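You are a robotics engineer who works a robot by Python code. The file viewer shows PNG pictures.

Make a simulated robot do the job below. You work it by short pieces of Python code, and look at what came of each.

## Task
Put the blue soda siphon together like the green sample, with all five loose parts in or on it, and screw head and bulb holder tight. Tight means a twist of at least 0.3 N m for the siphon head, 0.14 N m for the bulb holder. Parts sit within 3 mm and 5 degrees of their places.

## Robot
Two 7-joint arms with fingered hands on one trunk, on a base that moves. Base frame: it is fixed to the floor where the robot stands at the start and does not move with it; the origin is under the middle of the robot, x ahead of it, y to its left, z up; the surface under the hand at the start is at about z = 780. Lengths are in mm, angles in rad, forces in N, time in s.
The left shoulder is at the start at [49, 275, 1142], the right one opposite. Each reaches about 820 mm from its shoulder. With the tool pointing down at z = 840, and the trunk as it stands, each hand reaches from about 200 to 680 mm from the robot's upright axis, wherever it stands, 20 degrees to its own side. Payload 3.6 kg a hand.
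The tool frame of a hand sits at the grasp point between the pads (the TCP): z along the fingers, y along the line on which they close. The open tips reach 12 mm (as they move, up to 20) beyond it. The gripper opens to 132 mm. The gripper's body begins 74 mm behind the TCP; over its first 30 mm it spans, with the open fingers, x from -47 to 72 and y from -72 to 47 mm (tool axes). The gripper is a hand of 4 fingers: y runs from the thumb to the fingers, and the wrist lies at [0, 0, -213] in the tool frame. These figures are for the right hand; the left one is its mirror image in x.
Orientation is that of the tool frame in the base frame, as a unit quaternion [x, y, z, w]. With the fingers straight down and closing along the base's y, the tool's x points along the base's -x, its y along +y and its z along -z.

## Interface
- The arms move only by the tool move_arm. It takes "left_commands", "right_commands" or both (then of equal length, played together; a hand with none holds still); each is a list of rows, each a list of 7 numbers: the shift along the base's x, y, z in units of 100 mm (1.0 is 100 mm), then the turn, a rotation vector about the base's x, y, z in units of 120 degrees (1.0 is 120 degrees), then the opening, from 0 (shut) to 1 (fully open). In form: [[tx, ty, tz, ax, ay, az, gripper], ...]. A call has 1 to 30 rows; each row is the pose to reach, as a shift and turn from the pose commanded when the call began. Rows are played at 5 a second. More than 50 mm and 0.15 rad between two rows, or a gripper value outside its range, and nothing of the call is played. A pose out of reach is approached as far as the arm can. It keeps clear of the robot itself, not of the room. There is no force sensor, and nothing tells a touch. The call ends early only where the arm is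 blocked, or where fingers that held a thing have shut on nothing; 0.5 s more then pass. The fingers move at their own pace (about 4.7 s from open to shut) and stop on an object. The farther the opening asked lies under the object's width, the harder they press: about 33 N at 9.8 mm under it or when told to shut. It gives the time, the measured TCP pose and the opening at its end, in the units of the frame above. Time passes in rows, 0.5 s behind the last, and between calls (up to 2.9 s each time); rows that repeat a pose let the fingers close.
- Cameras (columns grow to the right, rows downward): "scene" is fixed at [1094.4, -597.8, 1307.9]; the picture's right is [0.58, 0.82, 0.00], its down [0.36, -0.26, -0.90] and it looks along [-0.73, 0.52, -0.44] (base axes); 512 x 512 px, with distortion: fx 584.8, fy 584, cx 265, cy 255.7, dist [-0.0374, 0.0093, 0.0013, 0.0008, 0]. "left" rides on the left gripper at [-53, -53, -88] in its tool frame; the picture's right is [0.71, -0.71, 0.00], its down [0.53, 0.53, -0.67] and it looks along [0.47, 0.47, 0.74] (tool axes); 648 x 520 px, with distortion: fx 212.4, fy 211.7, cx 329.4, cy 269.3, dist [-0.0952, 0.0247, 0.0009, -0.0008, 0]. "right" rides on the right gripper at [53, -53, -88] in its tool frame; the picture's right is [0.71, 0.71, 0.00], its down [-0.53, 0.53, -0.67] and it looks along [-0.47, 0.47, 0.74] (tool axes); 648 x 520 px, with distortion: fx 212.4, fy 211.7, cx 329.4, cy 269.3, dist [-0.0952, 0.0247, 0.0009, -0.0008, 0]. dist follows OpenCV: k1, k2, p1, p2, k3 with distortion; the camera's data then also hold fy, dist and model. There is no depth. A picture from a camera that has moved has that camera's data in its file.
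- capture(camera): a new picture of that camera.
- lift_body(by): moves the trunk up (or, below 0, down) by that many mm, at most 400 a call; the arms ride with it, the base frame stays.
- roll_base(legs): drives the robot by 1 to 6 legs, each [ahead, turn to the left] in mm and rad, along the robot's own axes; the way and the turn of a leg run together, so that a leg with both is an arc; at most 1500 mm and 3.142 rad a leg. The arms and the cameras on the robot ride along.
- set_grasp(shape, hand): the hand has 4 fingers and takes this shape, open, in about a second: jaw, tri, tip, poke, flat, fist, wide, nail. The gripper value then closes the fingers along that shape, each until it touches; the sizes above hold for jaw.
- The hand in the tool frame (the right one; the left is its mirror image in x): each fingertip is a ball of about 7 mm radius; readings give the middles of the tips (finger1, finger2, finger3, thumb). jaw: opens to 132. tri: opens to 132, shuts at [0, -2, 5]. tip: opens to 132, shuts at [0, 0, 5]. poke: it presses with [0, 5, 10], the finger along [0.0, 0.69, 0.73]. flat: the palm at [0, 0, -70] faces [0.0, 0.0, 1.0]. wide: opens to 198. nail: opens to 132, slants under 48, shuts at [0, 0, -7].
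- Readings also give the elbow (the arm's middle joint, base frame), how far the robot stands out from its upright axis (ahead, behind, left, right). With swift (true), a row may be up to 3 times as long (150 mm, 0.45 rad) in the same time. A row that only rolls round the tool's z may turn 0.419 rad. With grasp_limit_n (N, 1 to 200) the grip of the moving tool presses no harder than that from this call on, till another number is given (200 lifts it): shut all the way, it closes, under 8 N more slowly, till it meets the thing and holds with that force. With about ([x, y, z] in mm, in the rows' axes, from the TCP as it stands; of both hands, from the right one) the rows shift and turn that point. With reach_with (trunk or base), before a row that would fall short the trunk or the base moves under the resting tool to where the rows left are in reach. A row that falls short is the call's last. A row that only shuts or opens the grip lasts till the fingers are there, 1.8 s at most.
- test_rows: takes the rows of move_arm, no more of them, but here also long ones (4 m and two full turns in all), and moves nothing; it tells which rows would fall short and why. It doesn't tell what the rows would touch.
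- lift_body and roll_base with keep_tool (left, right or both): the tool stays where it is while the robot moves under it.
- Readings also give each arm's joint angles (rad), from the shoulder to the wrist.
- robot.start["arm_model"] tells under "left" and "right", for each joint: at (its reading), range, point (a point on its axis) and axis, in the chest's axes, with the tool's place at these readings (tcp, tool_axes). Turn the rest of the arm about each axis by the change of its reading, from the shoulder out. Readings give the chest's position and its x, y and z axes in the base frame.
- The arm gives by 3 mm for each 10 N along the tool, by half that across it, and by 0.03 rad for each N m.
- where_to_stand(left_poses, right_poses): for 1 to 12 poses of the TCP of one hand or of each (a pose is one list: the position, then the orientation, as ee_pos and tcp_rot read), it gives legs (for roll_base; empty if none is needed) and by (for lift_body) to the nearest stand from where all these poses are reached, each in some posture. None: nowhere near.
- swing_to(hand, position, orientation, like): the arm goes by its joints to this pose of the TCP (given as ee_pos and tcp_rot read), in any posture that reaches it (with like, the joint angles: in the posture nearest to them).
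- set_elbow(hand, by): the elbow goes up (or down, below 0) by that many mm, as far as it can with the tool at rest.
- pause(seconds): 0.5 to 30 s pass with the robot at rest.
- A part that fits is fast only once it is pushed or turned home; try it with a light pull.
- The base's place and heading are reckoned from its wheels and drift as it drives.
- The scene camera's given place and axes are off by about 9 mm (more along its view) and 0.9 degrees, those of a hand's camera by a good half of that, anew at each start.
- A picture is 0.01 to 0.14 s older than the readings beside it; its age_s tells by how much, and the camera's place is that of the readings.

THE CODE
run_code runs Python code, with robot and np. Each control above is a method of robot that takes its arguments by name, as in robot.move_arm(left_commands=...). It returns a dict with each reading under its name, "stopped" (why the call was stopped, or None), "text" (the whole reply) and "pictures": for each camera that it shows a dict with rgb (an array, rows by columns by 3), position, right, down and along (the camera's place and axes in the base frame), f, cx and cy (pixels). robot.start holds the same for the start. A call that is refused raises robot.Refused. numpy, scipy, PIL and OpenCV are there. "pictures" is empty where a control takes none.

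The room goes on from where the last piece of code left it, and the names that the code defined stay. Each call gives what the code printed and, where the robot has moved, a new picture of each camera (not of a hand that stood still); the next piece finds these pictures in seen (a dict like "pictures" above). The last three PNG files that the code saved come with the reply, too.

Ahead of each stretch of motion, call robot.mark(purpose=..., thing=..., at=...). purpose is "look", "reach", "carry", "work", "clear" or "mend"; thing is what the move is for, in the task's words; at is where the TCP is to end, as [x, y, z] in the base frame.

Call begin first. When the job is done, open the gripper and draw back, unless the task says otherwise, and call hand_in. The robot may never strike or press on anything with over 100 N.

Request:
begin()

```text
The code runs in /workdir/runs/start0.
t: 0.0
left_ee_pos: [415.5, 55.1, 1100.8]
left_tcp_rot: [0.0, 1.0, 0.0, 0.001]
left_width: 131.8
left_shape: jaw
left_fingertips: [[-73.8, -0.1, 5.1], [0.4, 73.0, 4.6], [72.5, 0.0, 5.0], [-0.2, -72.6, 4.9]]
left_joint angles: [1.831, 0.642, -1.094, 1.597, -1.258, 1.806, -0.162]
left_elbow: [344.1, 324.0, 1238.6]
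right_ee_pos: [394.7, -292.8, 1141.2]
right_tcp_rot: [0.0, 1.0, 0.0, 0.0]
right_width: 131.9
right_shape: jaw
right_fingertips: [[71.8, 0.1, 4.5], [1.0, 71.6, 5.7], [-72.0, 0.1, 5.8], [-0.1, -73.0, 5.2]]
right_joint angles: [1.587, 1.272, -0.827, 1.848, -1.161, 2.011, 2.635]
right_elbow: [245.7, -507.4, 1220.5]
trunk travel left (down, up): [-395.0, 281.0]
robot x, y, heading: [-3.5, 0.3, 0.007]
stands out: [496.0, 259.0, 387.0, 576.0]
chest position: [9.2, 0.8, 1117.0]
chest axes: [[0.9992, 0.0001, -0.0412], [-0.0001, 1.0, 0.0], [0.0412, 0.0, 0.9992]]
at 0 s; pictures: scene, right, left
```

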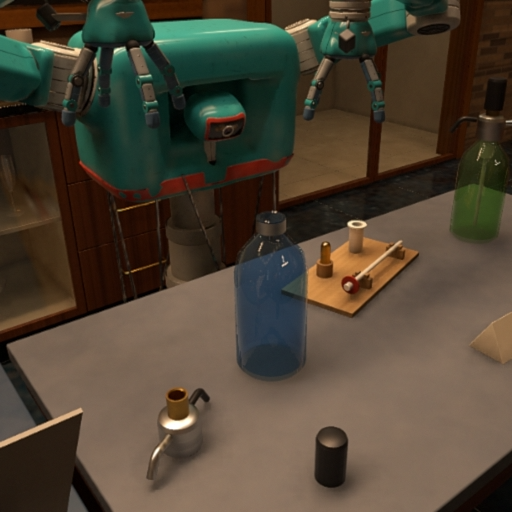

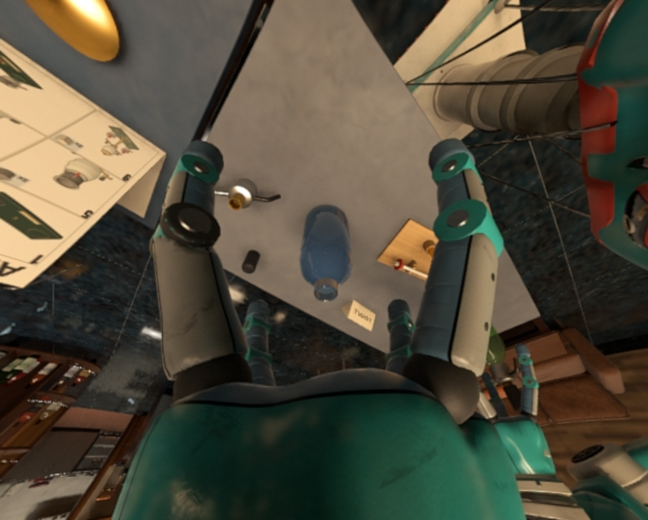

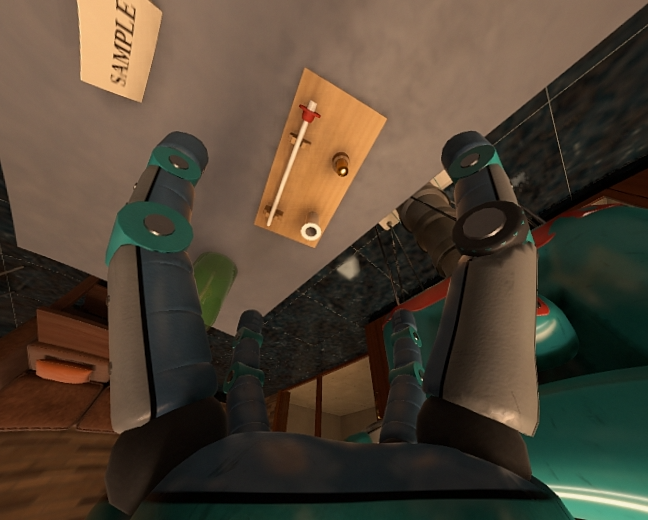

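```python
import cv2, json
from PIL import Image
S=robot.start
print(S.keys())
print({k:v for k,v in S.items() if k not in('pictures','text')})
P=S['pictures']
for c,p in P.items():
    print(c,{k:v for k,v in p.items() if k!='rgb'})
def crop(p,box,s,name):
    im=Image.fromarray(p['rgb'] if isinstance(p,dict) else p).crop(box)
    im=im.resize((int(im.width*s),int(im.height*s)),Image.LANCZOS); im.save(name)
crop(P['scene'],(0,0,512,512),2.4,'a.png')
crop(P['right'],(0,20,200,310),4.5,'b.png')
crop(P['left'],(230,50,410,260),5.5,'c.png')
```

```text
dict_keys(['stopped', 'text', 't', 'left_ee_pos', 'left_tcp_rot', 'left_width', 'left_shape', 'left_fingertips', 'left_joint angles', 'left_elbow', 'right_ee_pos', 'right_tcp_rot', 'right_width', 'right_shape', 'right_fingertips', 'right_joint angles', 'right_elbow', 'trunk travel left (down, up)', 'robot x, y, heading', 'stands out', 'chest position', 'chest axes', 'pictures', 'arm_model'])
{'stopped': None, 't': 0.0, 'left_ee_pos': [415.5, 55.1, 1100.8], 'left_tcp_rot': [0.0, 1.0, 0.0, 0.001], 'left_width': 131.8, 'left_shape': 'jaw', 'left_fingertips': [[-73.8, -0.1, 5.1], [0.4, 73.0, 4.6], [72.5, 0.0, 5.0], [-0.2, -72.6, 4.9]], 'left_joint angles': [1.831, 0.642, -1.094, 1.597, -1.258, 1.806, -0.162], 'left_elbow': [344.1, 324.0, 1238.6], 'right_ee_pos': [394.7, -292.8, 1141.2], 'right_tcp_rot': [0.0, 1.0, 0.0, 0.0], 'right_width': 131.9, 'right_shape': 'jaw', 'right_fingertips': [[71.8, 0.1, 4.5], [1.0, 71.6, 5.7], [-72.0, 0.1, 5.8], [-0.1, -73.0, 5.2]], 'right_joint angles': [1.587, 1.272, -0.827, 1.848, -1.161, 2.011, 2.635], 'right_elbow': [245.7, -507.4, 1220.5], 'trunk travel left (down, up)': [-395.0, 281.0], 'robot x, y, heading': [-3.5, 0.3, 0.007], 'stands out': [496.0, 259.0, 387.0, 576.0], 'chest position': [9.2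, 0.8, 1117.0], 'chest axes': [[0.9992, 0.0001, -0.0412], [-0.0001, 1.0, 0.0], [0.0412, 0.0, 0.9992]], 'arm_model': {'left': {'at': [1.83068, 0.64158, -1.09502, 1.59645, -1.25926, 1.80711, -0.16197], 'range': [[-1.15192, 2.96706], [-0.40143, 2.56563], [-2.56563, 2.56563], [0.03491, 2.51327], [-2.86234, 2.86234], [-2.00713, 2.00713], [-3.00197, 3.00197]], 'point': [[18.9, 214.6, 1.5], [38.3, 275.2, 25.6], [123.5, 298.4, 56.6], [327.3, 324.9, 136.2], [367.4, 243.0, 168.2], [396.1, 55.0, 215.2], [398.4, 55.0, 160.2]], 'axis': [[0.0003, -0.9553, -0.2955], [-0.2579, -0.2856, 0.923], [-0.9103, -0.2484, -0.3312], [0.3776, -0.1701, -0.9102], [-0.1464, 0.9597, -0.2401], [0.9861, 0.1609, 0.0422], [-0.0426, -0.0005, 0.9991]], 'slides': [False, False, False, False, False, False, False], 'tcp': [405.2, 55.1, 2.5], 'tool_axes': [[-0.9991, 0.0004, -0.0426], [0.0003, 1.0, 0.0006], [0.0426, 0.0005, -0.9991]]}, 'right': {'at': [1.58633, 1.27235, -0.82729, 1.8483, -1.16152, 2.01097, 2.63615], 'range': [[-1.15192, 2.96706], [-0.40143, 2.56563], [-2.56563, 2.56563], [0.03491, 2.51327], [-2.86234, 2.86234], [-2.00713, 2.00713], [-3.00197, 3.00197]], 'point': [[18.9, -214.5, 1.5], [39.0, -276.5, 21.0], [91.7, -350.2, 44.7], [232.1, -504.5, 115.5], [291.4, -448.8, 167.8], [373.6, -293.8, 254.7], [375.9, -293.8, 199.7]], 'axis': [[-0.0003, -0.9553, 0.2955], [0.0164, -0.2955, -0.9552], [0.5631, -0.7867, 0.253], [-0.5713, -0.1493, 0.8071], [0.42, 0.7916, 0.4438], [-0.8743, 0.4841, -0.0361], [0.0412, 0.0, -0.9992]], 'slides': [False, False, False, False, False, False, False], 'tcp': [382.4, -293.8, 42.0], 'tool_axes': [[-0.9992, -0.0001, -0.0412], [-0.0001, 1.0, 0.0], [0.0412, 0.0, -0.9992]]}}}
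scene {'position': array([1094.4, -597.8, 1307.9]), 'right': array([0.577 , 0.8168, 0.    ]), 'down': array([ 0.3617, -0.2555, -0.8966]), 'along': array([-0.7323,  0.5173, -0.4429]), 'f': 584.8, 'cx': 265.0, 'cy': 255.7, 'fy': 584.0, 'dist': array([-0.0374,  0.0093,  0.0013,  0.0008,  0.    ]), 'model': 'radial', 'age_s': 0.028}
right {'position': array([ 340.3, -345.9, 1227.9]), 'right': array([-0.7069,  0.7073,  0.0009]), 'down': array([0.5268, 0.5256, 0.668 ]), 'along': array([ 0.472 ,  0.4727, -0.7442]), 'f': 212.4, 'cx': 329.4, 'cy': 269.3, 'fy': 211.7, 'dist': array([-0.0952,  0.0247,  0.0009, -0.0008,  0.    ]), 'model': 'radial', 'age_s': 0.047}
left {'position': array([ 470.7,    2.1, 1190.4]), 'right': array([-0.7062, -0.708 , -0.0013]), 'down': array([-0.5272,  0.5246,  0.6684]), 'along': array([-0.4726,  0.4727, -0.7438]), 'f': 212.4, 'cx': 329.4, 'cy': 269.3, 'fy': 211.7, 'dist': array([-0.0952,  0.0247,  0.0009, -0.0008,  0.    ]), 'model': 'radial', 'age_s': 0.036}
at 0 s; pictures: a.png, b.png, c.png
```

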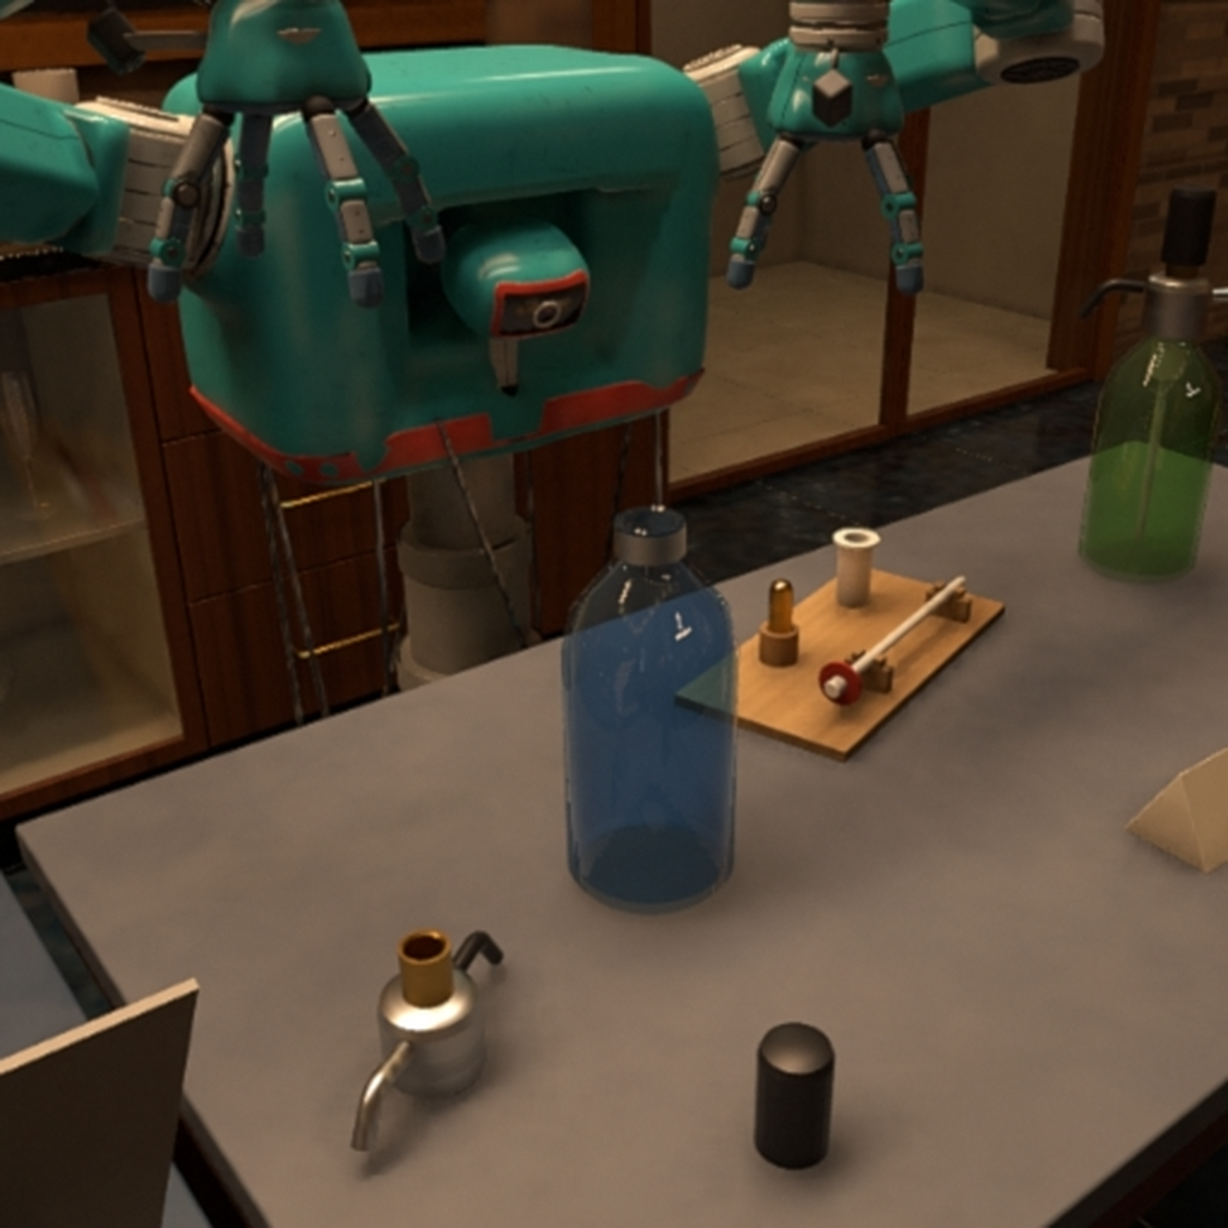

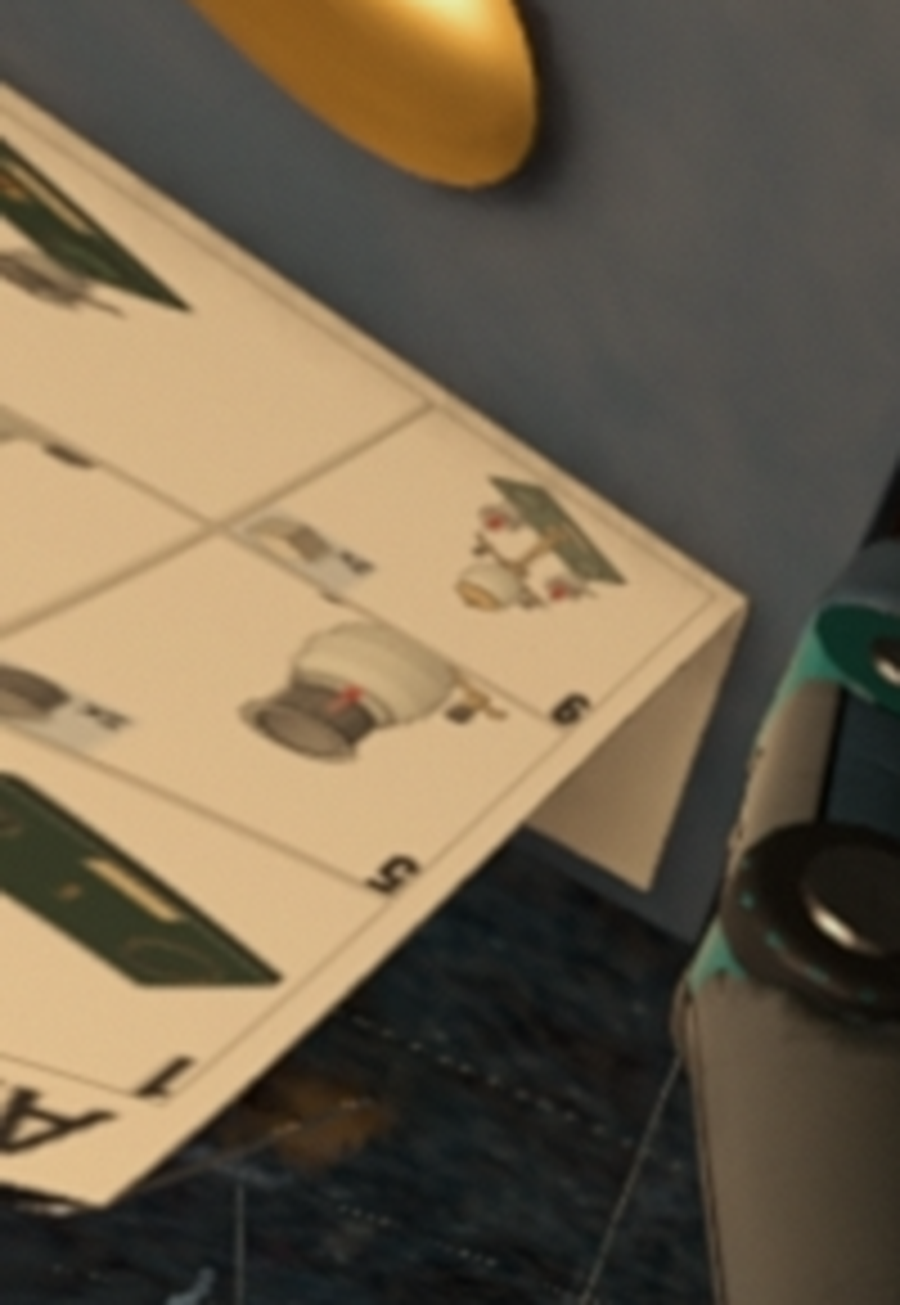

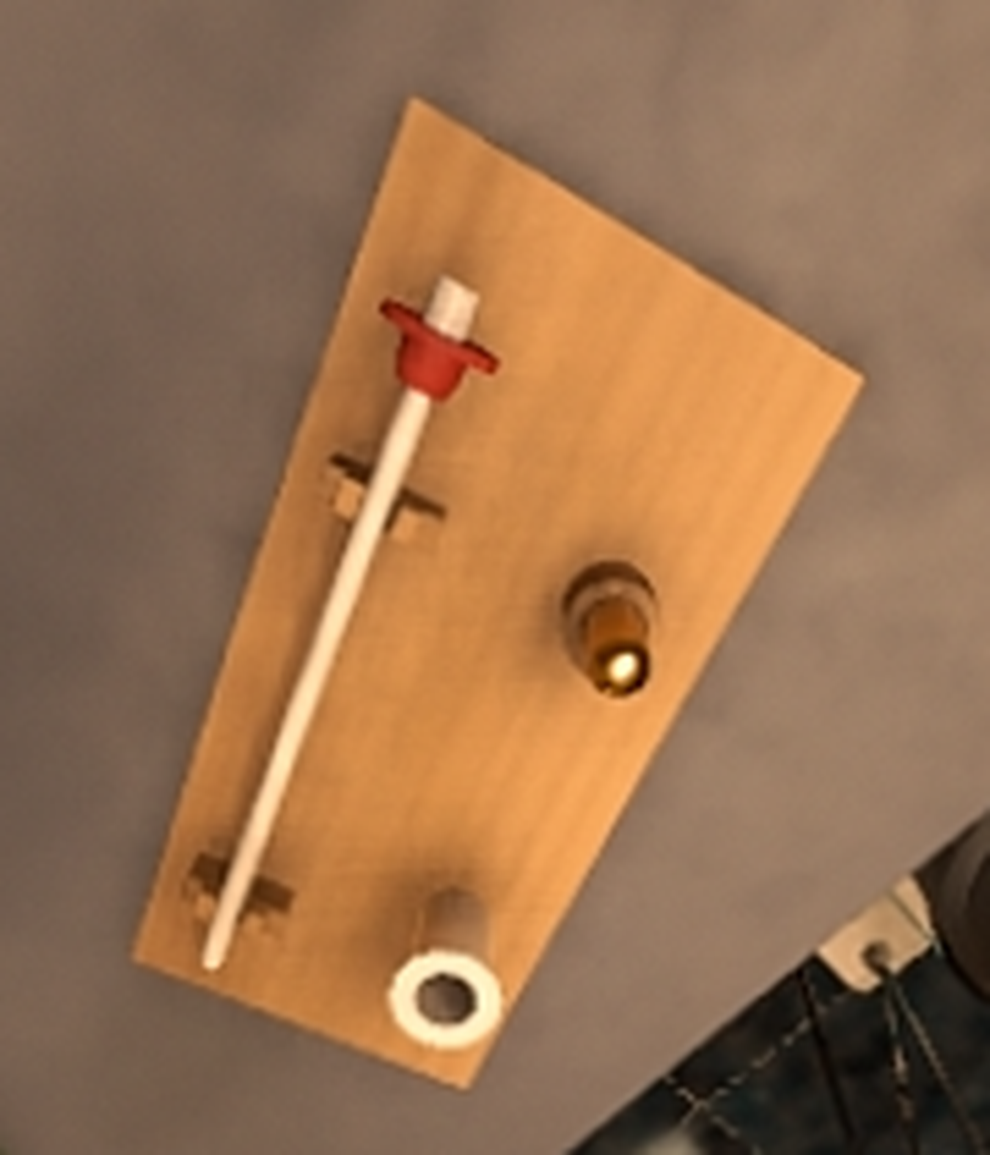

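```python
def cap(c,n=4):
    acc=None
    for i in range(n):
        r=robot.capture(camera=c); p=r['pictures'][c]
        acc=p['rgb'].astype(float) if acc is None else acc+p['rgb']
    q=dict(p); q['rgb']=np.clip(acc/n+.5,0,255).astype(np.uint8); q['r']=r
    return q
P0={c:cap(c,8) for c in('scene','left','right')}
print(P0['scene']['r']['text'])
def cropg(p,box,s,name,gam=1.0,grid=10):
    a=p['rgb'] if isinstance(p,dict) else p
    a=(255*(a/255.)**gam).astype(np.uint8)
    im=Image.fromarray(a).crop(box)
    im=np.array(im.resize((int(im.width*s),int(im.height*s)),Image.BICUBIC))
    if grid:
        for x in range((box[0]//grid+1)*grid,box[2],grid):
            X=int((x+.5-box[0])*s); cv2.line(im,(X,0),(X,8),(0,255,255),1); cv2.putText(im,str(x),(X-12,20),0,.4,(0,255,255),1)
        for y in range((box[1]//grid+1)*grid,box[3],grid):
            Y=int((y+.5-box[1])*s); cv2.line(im,(0,Y),(8,Y),(0,255,255),1); cv2.putText(im,str(y),(10,Y+4),0,.4,(0,255,255),1)
    Image.fromarray(im).save(name)
cropg(P0['scene'],(432,70,512,250),7,'a.png',.7)
cropg(P0['scene'],(280,205,430,325),8,'b.png',.8)
cropg(P0['scene'],(130,370,370,500),5.5,'c.png',.7)
```

```text
taken
at 0 s; pictures: a.png, b.png, c.png
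```

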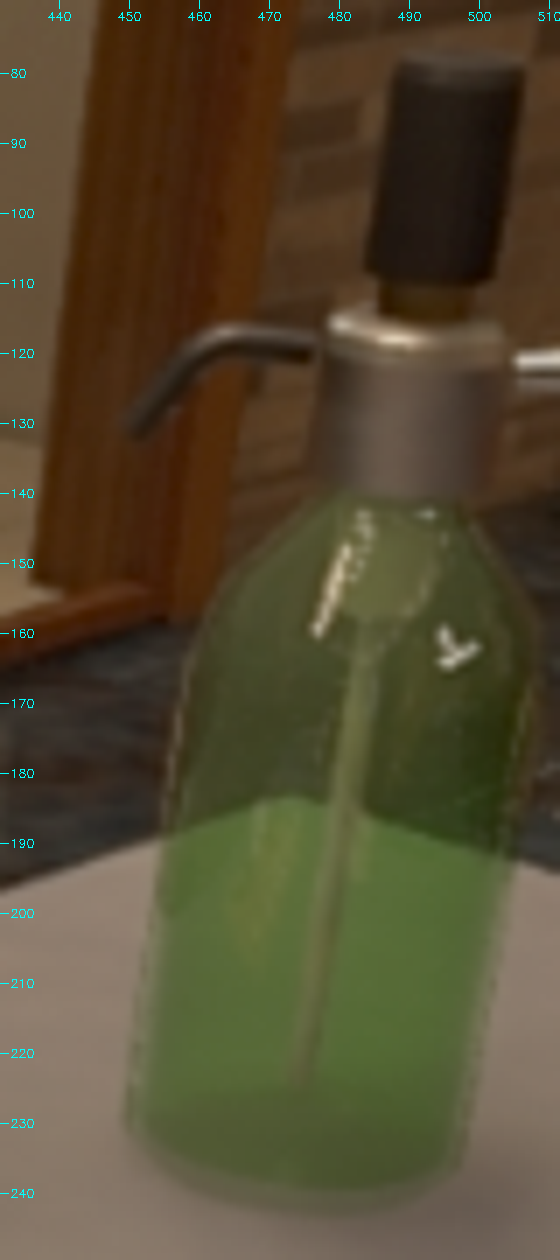

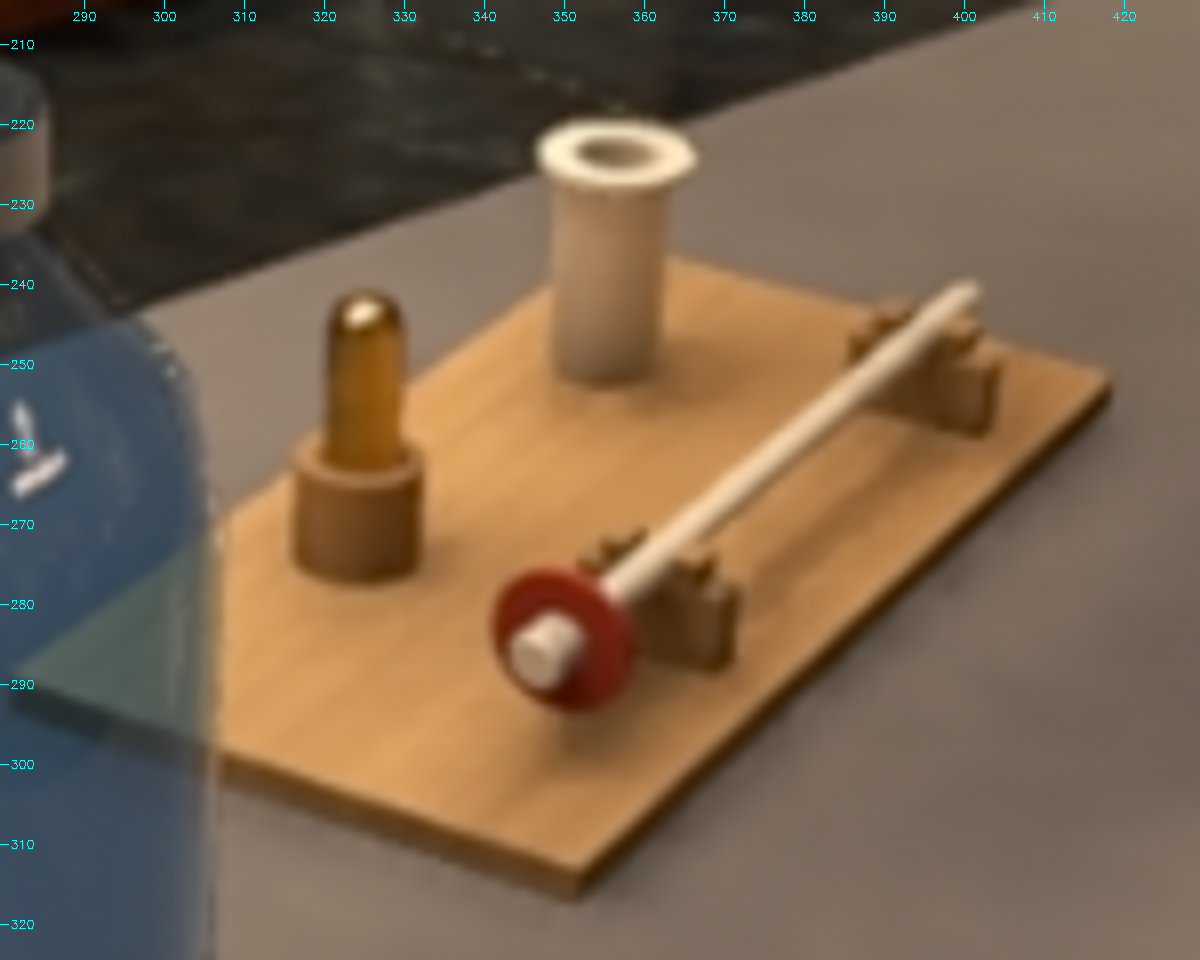

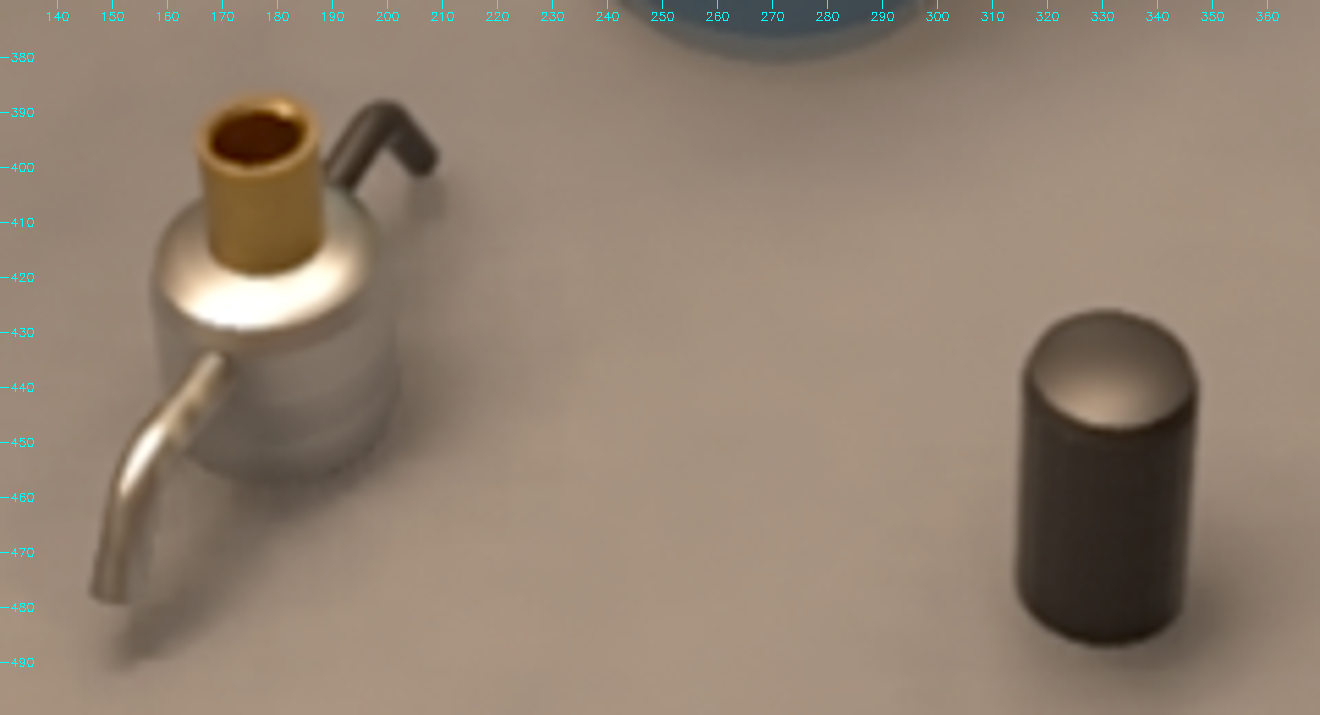

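```python
cropg(P0['right'],(205,165,445,335),5.5,'a.png',.7)
cropg(P0['left'],(240,55,400,255),6,'b.png',1)
cropg(P0['scene'],(220,200,320,390),6.5,'c.png',.7)
```

```text
at 0 s; pictures: a.png, b.png, c.png
```

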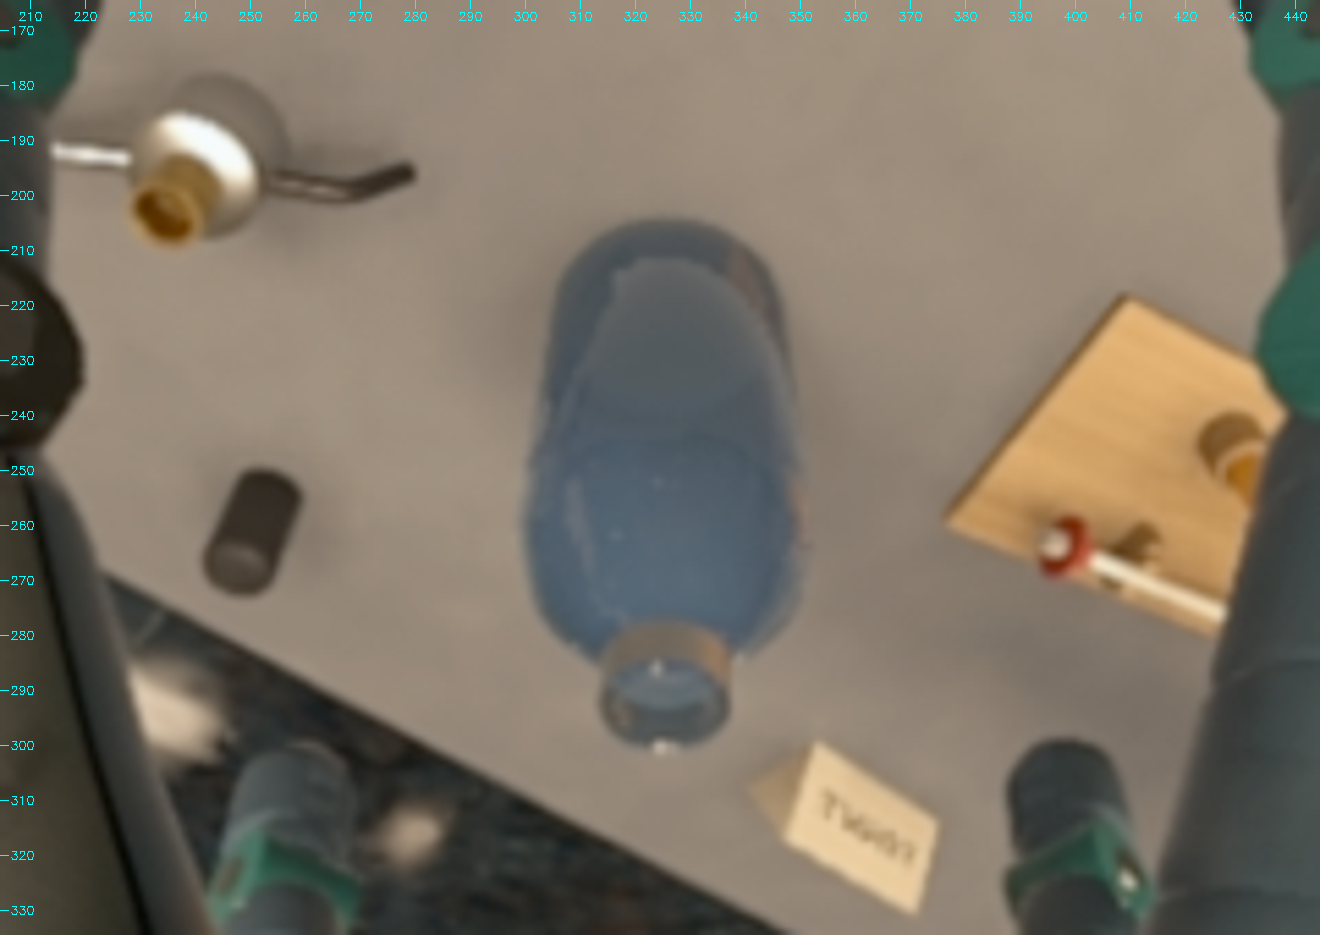

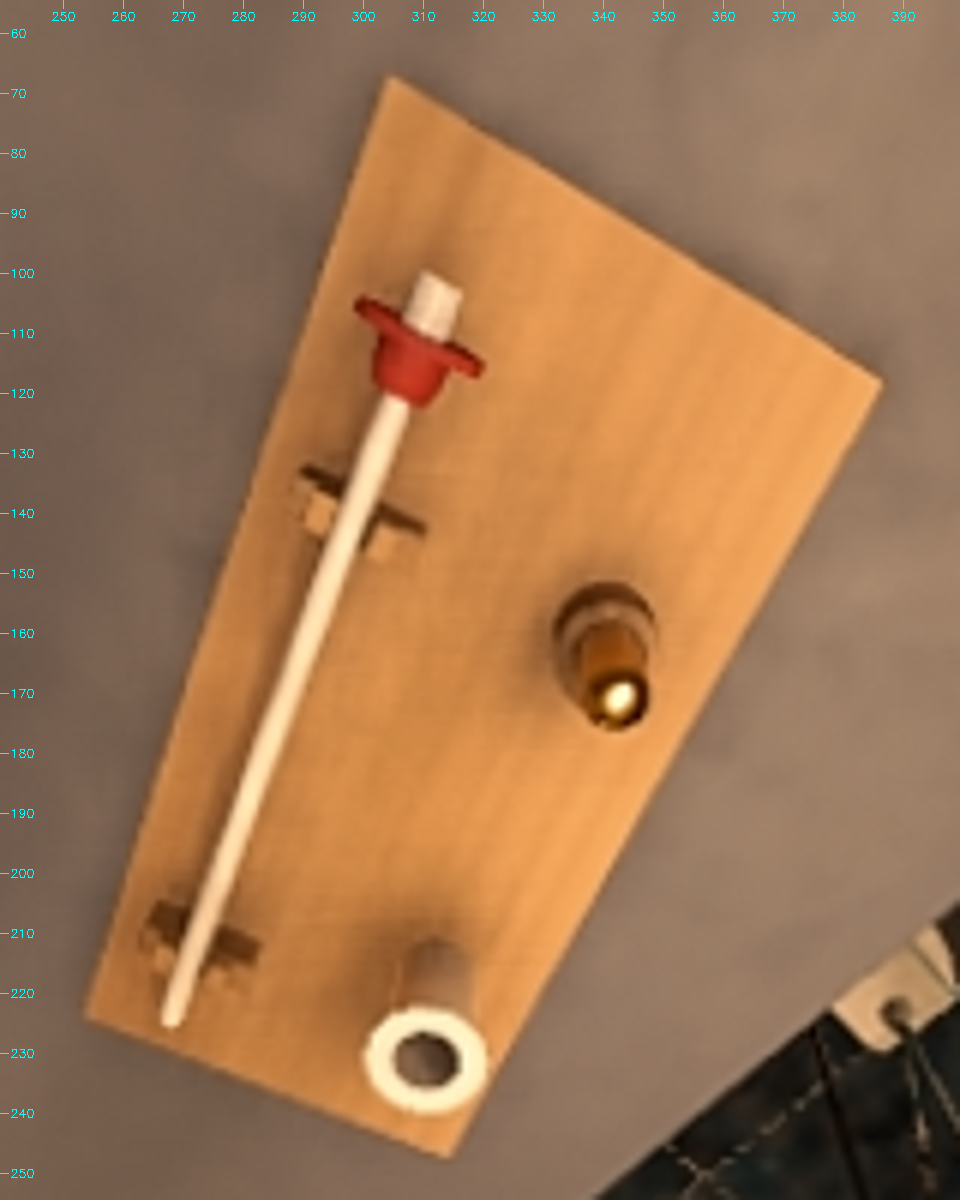

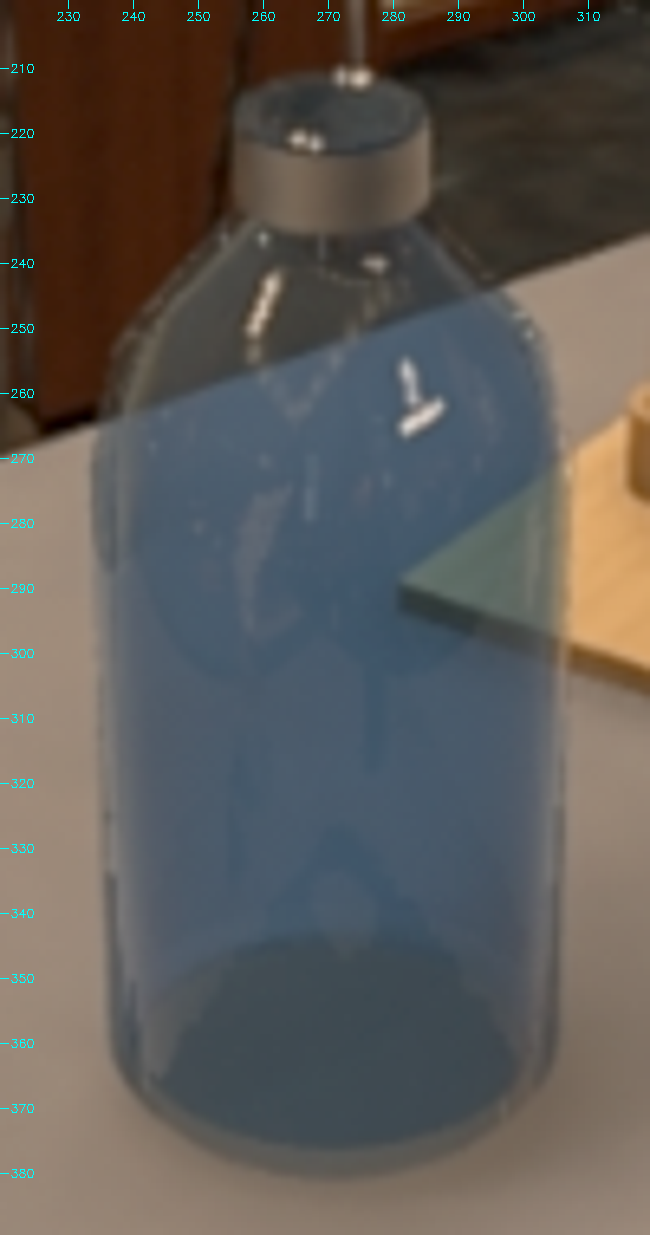

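```python
from scipy.spatial.transform import Rotation as Rot, Slerp
from scipy.optimize import least_squares
np.set_printoptions(precision=2,suppress=True,linewidth=160)
def Kof(p): return np.array([[p['f'],0,p['cx']],[0,p['fy'],p['cy']],[0,0,1.]])
def Rof(p):
    M=np.array([p['right'],p['down'],p['along']]).T
    u,s,vt=np.linalg.svd(M); return u@vt
def ray(p,uv):
    x=cv2.undistortPointsIter(np.array([[uv]],float),Kof(p),np.array(p['dist']),None,None,(3,100,1e-9))[0,0]
    d=Rof(p)@np.array([x[0],x[1],1]); return np.array(p['position'],float),d/np.linalg.norm(d)
def proj(p,X):
    X=np.atleast_2d(np.array(X,float)); c=(X-p['position'])@Rof(p)
    x=c[:,0]/c[:,2]; y=c[:,1]/c[:,2]; k1,k2,p1,p2,k3=p['dist']; r=x*x+y*y; f=1+k1*r+k2*r*r+k3*r**3
    u=x*f+2*p1*x*y+p2*(r+2*x*x); v=y*f+p1*(r+2*y*y)+2*p2*x*y
    return np.stack([p['f']*u+p['cx'],p['fy']*v+p['cy']],1)
def onz(p,uv,z):
    o,d=ray(p,uv); return o+d*(z-o[2])/d[2]
def tri(obs):
    A=np.zeros((3,3));b=np.zeros(3)
    rs=[ray(p,uv) for p,uv in obs]
    for o,d in rs:
        M=np.eye(3)-np.outer(d,d);A+=M;b+=M@o
    X=np.linalg.solve(A,b)
    return X,np.array([np.linalg.norm(np.cross(X-o,d)) for o,d in rs])
def px(box,s,X,Y): return (box[0]+X/s-.5,box[1]+Y/s-.5)
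sb=lambda X,Y:px((280,205),8,X,Y); sc=lambda X,Y:px((130,370),5.5,X,Y); sd=lambda X,Y:px((220,200),6.5,X,Y)
ra=lambda X,Y:px((205,165),5.5,X,Y); lb=lambda X,Y:px((240,55),6,X,Y)
s,l,r=P0['scene'],P0['left'],P0['right']
O={'bA':[(s,sb(578,872)),(l,lb(389,73)),(r,ra(947,520))],
'bB':[(s,sd(398,583)),(l,lb(884,381)),(r,ra(1128,297))],
'bC':[(s,sb(1112,373)),(l,lb(84,1015))],
'bD':[(l,lb(449,1160))],
'sleeve':[(s,sb(617,153)),(l,lb(426,1060))],
'bulb':[(s,sb(366,328)),(l,lb(617,698))],
'rtop':[(s,sb(536,660)),(l,lb(443,280)),(r,ra(1052,543))],
'rend':[(s,sb(968,292)),(l,lb(170,1022))],
'neck':[(s,sd(332,112)),(r,ra(665,706))],
'sock':[(s,sc(258,136)),(r,ra(165,214))],
'holder':[(s,sc(1110,375)),(r,ra(239,566))]}
for k,o in O.items():
    if len(o)>1: print(k,*tri(o))
print(onz(s,sd(332,1052),780),onz(s,sc(1102,582),780),onz(s,sc(282,385),780))
```

```text
bA [507.32   0.86 789.87] [ 7.06 10.99  5.38]
bB [374.85 -45.53 789.21] [8.78 9.76 1.99]
bC [422.9  259.07 806.34] [8.38 8.38]
sleeve [344.6  162.97 859.54] [9.73 9.73]
bulb [380.    52.06 854.11] [9.33 9.33]
rtop [469.8   21.7  817.93] [ 7.06 10.25  3.96]
rend [403.61 225.54 829.67] [8.68 8.68]
neck [ 515.14 -179.5  1012.52] [0.12 0.12]
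sock [ 584.35 -359.91  851.49] [6.39 6.39]
holder [ 729.82 -246.25  832.2 ] [2.19 2.19]
[ 517.47 -180.09  780.  ] [ 735.28 -252.06  780.  ] [ 584.26 -366.23  780.  ]
at 0 s; pictures: none, as the robot has not moved
```

```python
for uv in [(8,345),(110,510),(432,510),(510,450),(160,290),(472,183)]: print('scene',uv,onz(s,uv,780))
for uv in [(352,0),(395,67),(440,135),(540,316),(275,3),(210,135),(225,270),(385,352)]: print('right',uv,onz(r,uv,780))
for uv in [(645,5),(490,130),(270,312),(18,246)]: print('left',uv,onz(l,uv,780))
for uv in [(395,66),(445,2),(524,48),(470,135)]: print('base',uv,onz(r,uv,200))
print(onz(s,(474,230),780))
print(l['position'],r['position'],l['r'].keys())
D=[0,1,0,0]
print(robot.where_to_stand(right_poses=[[732,-248,825]+D,[584,-362,810]+D,[515,-180,1180]+D,[515,-180,1020]+D],left_poses=[[345,163,850]+D,[380,52,850]+D,[515,-180,1120]+D]))
print(robot.where_to_stand(right_poses=[[732,-248,825]+D]))
cropg(P0['right'],(330,0,648,200),4,'a.png',.7,20)
cropg(P0['scene'],(40,0,400,140),3.6,'b.png',.7,20)
cropg(P0['left'],(0,0,648,520),2,'c.png',.7,20)
```

```text
scene (8, 345) [ 246.99 -492.39  780.  ]
scene (110, 510) [ 634.92 -479.98  780.  ]
scene (432, 510) [ 836.99 -193.6   780.  ]
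scene (510, 450) [833.51 -46.32 780.  ]
scene (160, 290) [ 226.43 -219.21  780.  ]
scene (472, 183) [180.14 743.35 780.  ]
right (352, 0) [ 246.32 -394.4   780.  ]
right (395, 67) [ 242.37 -294.87  780.  ]
right (440, 135) [ 236.74 -154.83  780.  ]
right (540, 316) [213.32 699.19 780.  ]
right (275, 3) [ 323.79 -468.11  780.  ]
right (210, 135) [ 541.81 -460.5   780.  ]
right (225, 270) [ 840.15 -274.03  780.  ]
right (385, 352) [802.48 471.04 780.  ]
left (645, 5) [ 246.74 -320.83  780.  ]
left (490, 130) [ 244.   -161.11  780.  ]
left (270, 312) [213.56 528.97 780.  ]
left (18, 246) [827.35 767.36 780.  ]
base (395, 66) [ 113.93 -231.13  200.  ]
base (445, 2) [ -81.35 -243.92  200.  ]
base (524, 48) [-236.53   49.07  200.  ]
base (470, 135) [  3.57 183.13 200.  ]
[385.46 478.34 780.  ]
[ 470.7    2.1 1190.4] [ 340.3 -345.9 1227.9] dict_keys(['stopped', 'text', 'taken', 'pictures'])
{'stopped': None, 'text': 'legs: [[0.0, -0.785], [212.1, 0.0], [0.0, 1.047]]\nby: 100.0', 'legs': [[0.0, -0.785], [212.1, 0.0], [0.0, 1.047]], 'by': 100.0, 'pictures': {}}
{'stopped': None, 'text': 'legs: [[150.0, 0.0], [0.0, 0.262]]\nby: 0.0', 'legs': [[150.0, 0.0], [0.0, 0.262]], 'by': 0.0, 'pictures': {}}
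at 0 s; pictures: scene, a.png, b.png, c.png
```

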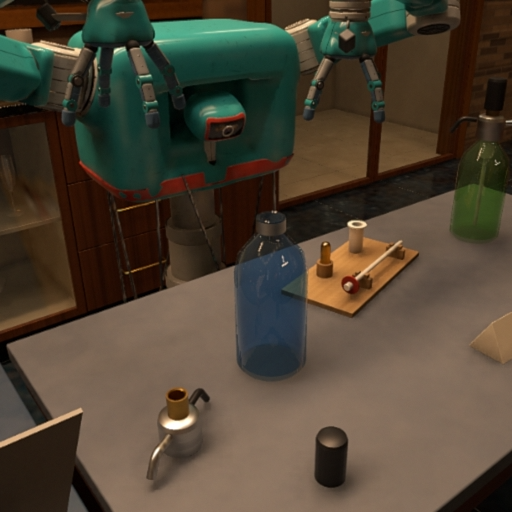

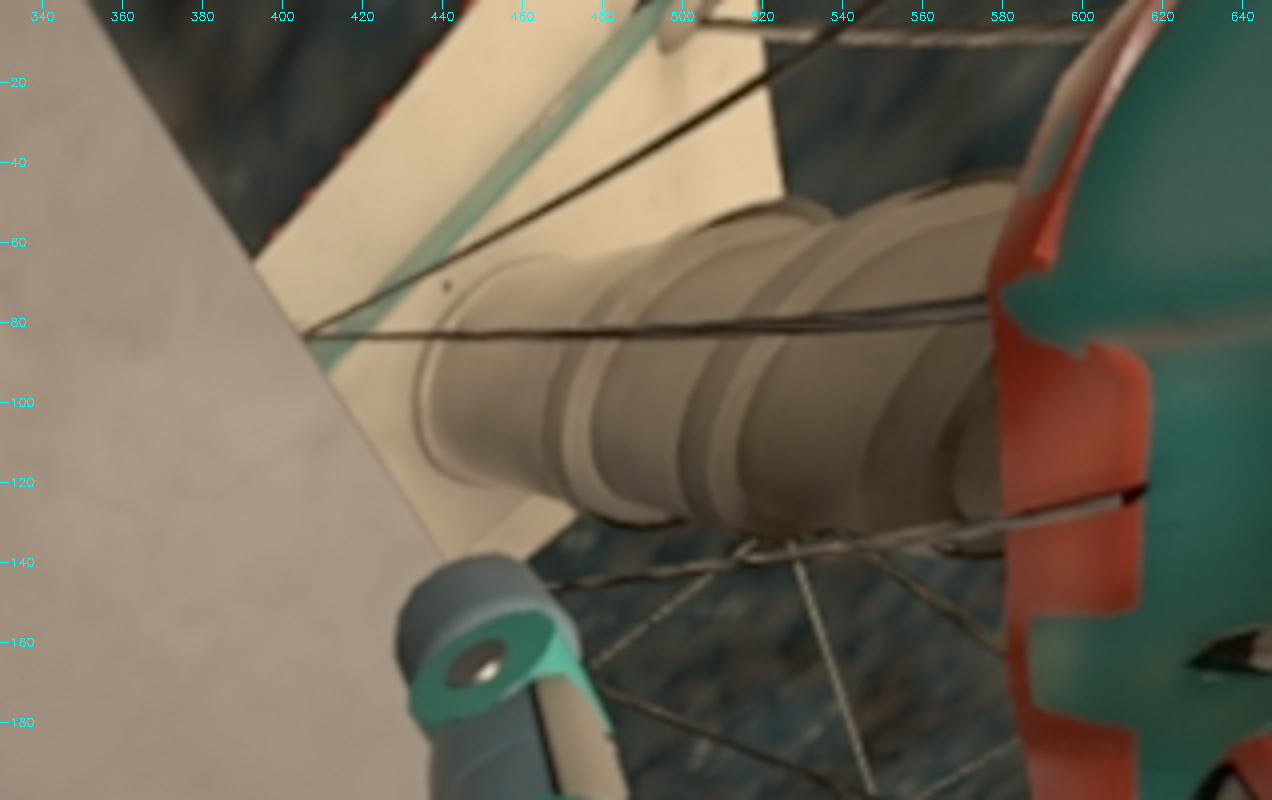

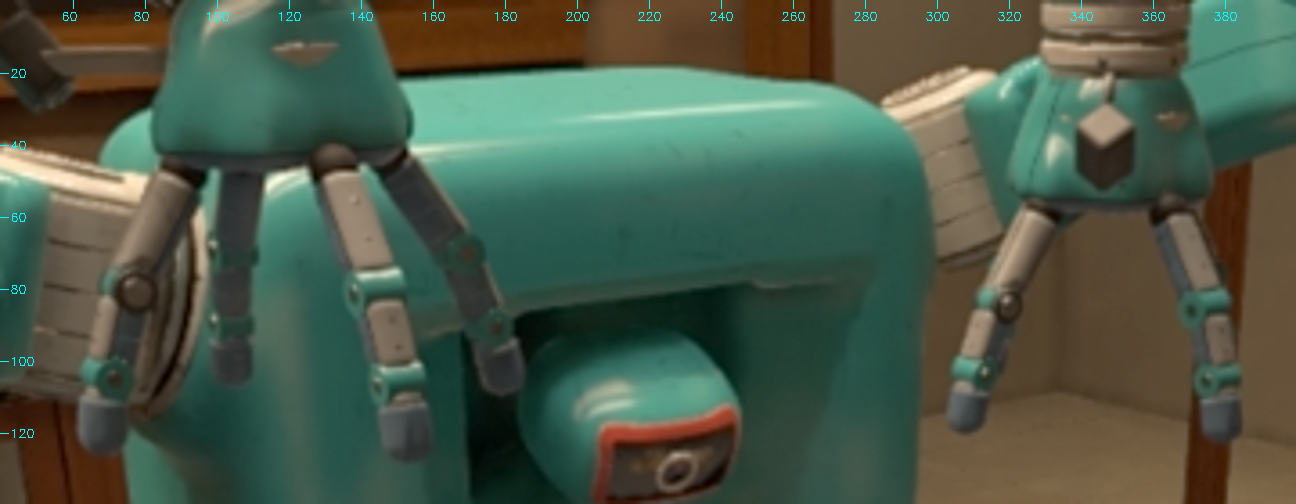

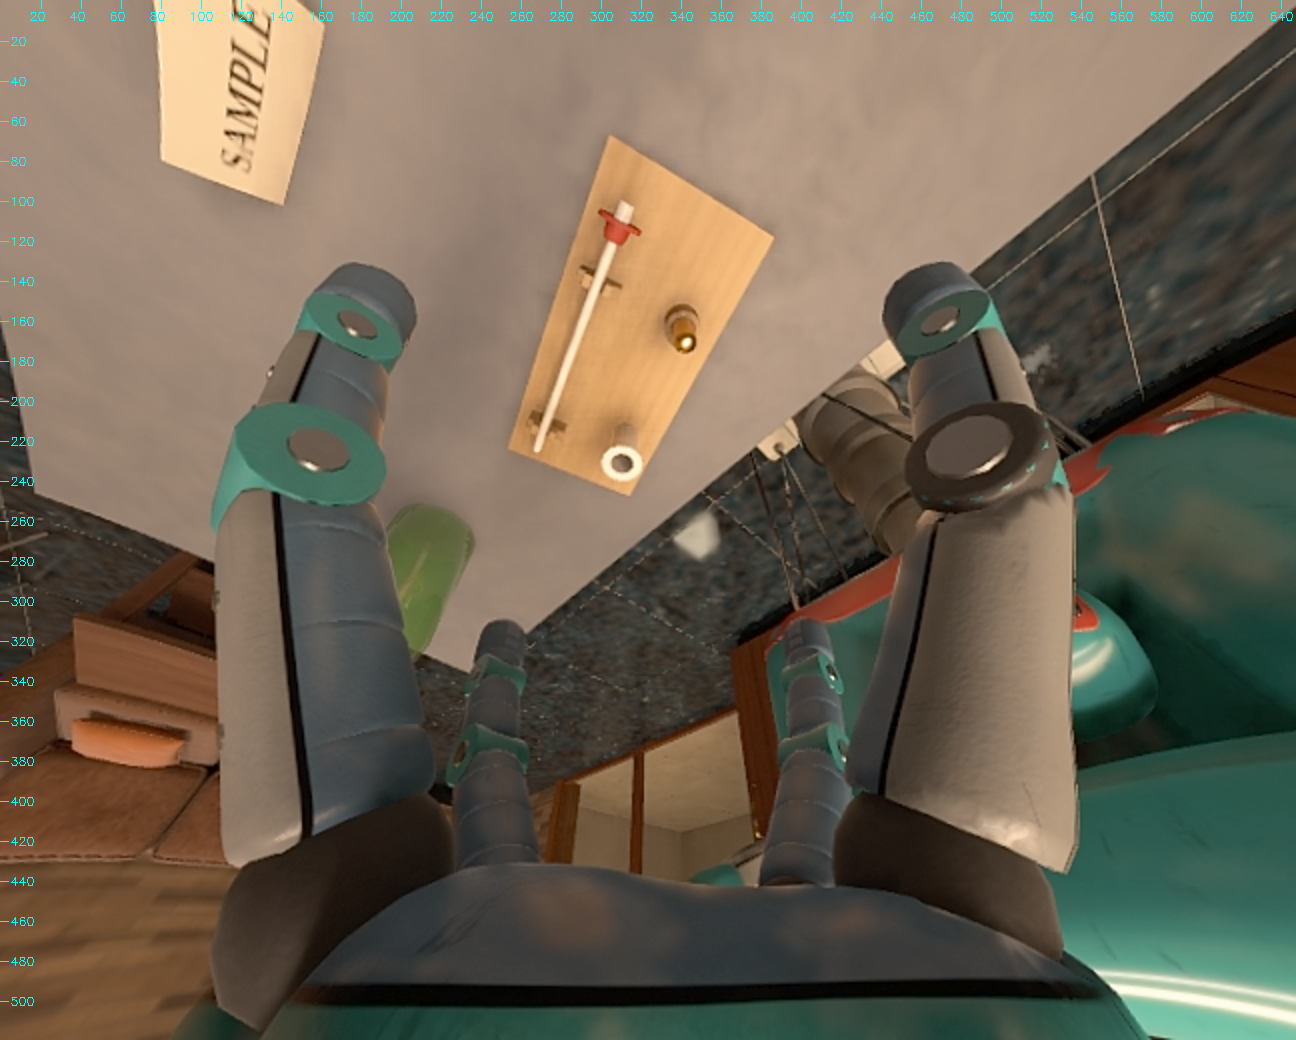

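```python
AM=S['arm_model']
def fk(h,q):
    m=AM[h];R=np.eye(3);t=np.zeros(3);pts=[]
    for i in range(7):
        a=np.array(m['axis'][i]);a/=np.linalg.norm(a);p=np.array(m['point'][i])
        pts.append(R@p+t)
        Ri=Rot.from_rotvec(a*(q[i]-m['at'][i])).as_matrix()
        t=R@(p-Ri@p)+t;R=R@Ri
    return R@np.array(m['tcp'])+t,R@np.array(m['tool_axes']).T,np.array(pts)
def chest(rd): return np.array(rd['chest position']),np.array(rd['chest axes']).T
def ik(h,pos,R,ch,q0,w=.5):
    c,C=ch;lo,hi=np.array(AM[h]['range']).T
    def f(q):
        p,Rr,_=fk(h,q); return np.r_[C@p+c-pos,200*Rot.from_matrix((C@Rr)@R.T).as_rotvec(),w*(q-q0)]
    o=least_squares(f,np.clip(q0,lo+1e-3,hi-1e-3),bounds=(lo,hi))
    return o.x,np.linalg.norm(o.fun[:6]),fk(h,o.x)[2]@C.T+c
for h in('left','right'):
    pts=np.array(AM[h]['point']);print(np.linalg.norm(pts[3]-pts[1]),np.linalg.norm(pts[5]-pts[3]))
# front cable: intersect planes
def plane(p,a,b):
    o,d1=ray(p,a);_,d2=ray(p,b);n=np.cross(d1,d2);return n/np.linalg.norm(n),o
n1,o1=plane(s,(185,178),(220,270));n2,o2=plane(r,(615,122),(467,146.5))
for z in(950,780,740,400):
    print(np.linalg.solve(np.array([n1,n2,[0,0,1]]),[n1@o1,n2@o2,z]))
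n1,o1=plane(s,(157,201),(162,288));n2,o2=plane(r,(575,75),(405,83))
for z in(950,780,740,400):
    print(np.linalg.solve(np.array([n1,n2,[0,0,1]]),[n1@o1,n2@o2,z]))
Rz=lambda a:Rot.from_rotvec([0,0,a]).as_matrix()
RD=np.diag([-1.,1,-1])
c0,C0=chest(S)
for d,a in[(50,.22),(50,.28),(60,.25),(40,.3)]:
    ch=(np.array([-3.5+d*np.cos(a/2),d*np.sin(a/2),0])+Rz(a)@(c0-[-3.5,0,0]),Rz(a)@C0)
    print(d,a)
    for pos in([735,-250,838],[345,163,850],[515,-180,1190]):
        q,e,pts=ik('right',np.array(pos),Rz(2)@RD,ch,np.array([1.5,1.1,-.8,1.5,-1.1,1.7,0.]));print(' R',pos,q,round(e,1),pts[3])
    zt=np.array([.75,-.66,0]);dg=np.array([0,0,-1.]);ot=np.cross(zt,dg)
    Rl=np.array([(dg-ot)/2**.5,(dg+ot)/2**.5,zt]).T
    q,e,pts=ik('left',np.array([503,-170,878]),Rl,ch,np.array([1.,.3,-1,1,0,0.3,0.]));print(' L',q,round(e,1),pts[3],pts[5])
```

```text
313.40620606490864 289.51761604434364
313.3717600550503 289.47086209150655
[ 143.58 -111.69  950.  ]
[153.32 -61.73 780.  ]
[155.61 -49.98 740.  ]
[175.09  49.92 400.  ]
[ 143.52 -171.96  950.  ]
[ 145.61 -177.93  780.  ]
[ 146.1  -179.34  740.  ]
[ 150.28 -191.28  400.  ]
50 0.22
 R [735, -250, 838] [ 1.3   0.79 -1.23  0.7  -1.6   1.43 -0.05] 0.0 [ 459.06 -327.74 1091.25]
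 R [345, 163, 850] [ 1.45  0.1  -1.31  1.59 -1.78  1.57  1.54] 0.0 [ 430.76 -113.41 1069.55]
 R [515, -180, 1190] [ 1.84  1.24 -1.06  1.66 -1.11  2.01  0.76] 0.0 [ 395.99 -407.6  1269.32]
 L [ 1.45 -0.14 -1.89  1.32 -0.57 -1.01 -1.67] 0.0 [ 324.58  211.51 1037.41] [343.14 -29.39 877.9 ]
50 0.28
 R [735, -250, 838] [ 1.23  0.94 -1.2   0.87 -1.6   1.43  0.02] 0.0 [ 465.83 -348.07 1092.65]
 R [345, 163, 850] [ 1.42  0.16 -1.29  1.66 -1.79  1.59  1.6 ] 0.0 [ 446.13 -108.25 1063.58]
 R [515, -180, 1190] [ 1.84  1.34 -1.06  1.72 -1.08  2.01  0.79] 0.0 [ 403.21 -410.8  1268.57]
 L [ 1.46 -0.2  -1.89  1.25 -0.59 -0.95 -1.64] 0.0 [ 306.43  210.87 1035.22] [343.15 -29.39 877.9 ]
60 0.25
 R [735, -250, 838] [ 1.24  0.91 -1.2   0.9  -1.6   1.43  0.04] 0.0 [ 467.57 -352.91 1092.21]
 R [345, 163, 850] [ 1.43  0.13 -1.3   1.65 -1.79  1.59  1.6 ] 0.0 [ 447.04 -107.9  1064.58]
 R [515, -180, 1190] [ 1.84  1.3  -1.04  1.73 -1.07  2.01  0.81] 0.0 [ 406.83 -412.46 1268.48]
 L [ 1.46 -0.17 -1.9   1.32 -0.57 -1.02 -1.67] 0.0 [ 325.56  211.44 1037.62] [343.14 -29.39 877.9 ]
40 0.3
 R [735, -250, 838] [ 1.23  0.93 -1.2   0.82 -1.59  1.43 -0.01] 0.0 [ 463.06 -340.09 1092.7 ]
 R [345, 163, 850] [ 1.41  0.19 -1.29  1.66 -1.79  1.59  1.58] 0.0 [ 442.62 -109.53 1063.71]
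 R [515, -180, 1190] [ 1.84  1.35 -1.08  1.7  -1.08  2.01  0.77] 0.0 [ 398.55 -408.61 1268.79]
 L [ 1.45 -0.22 -1.88  1.19 -0.62 -0.9  -1.61] 0.0 [ 290.04  209.3  1032.92] [343.15 -29.39 877.9 ]
at 0 s; pictures: none, as the robot has not moved
```

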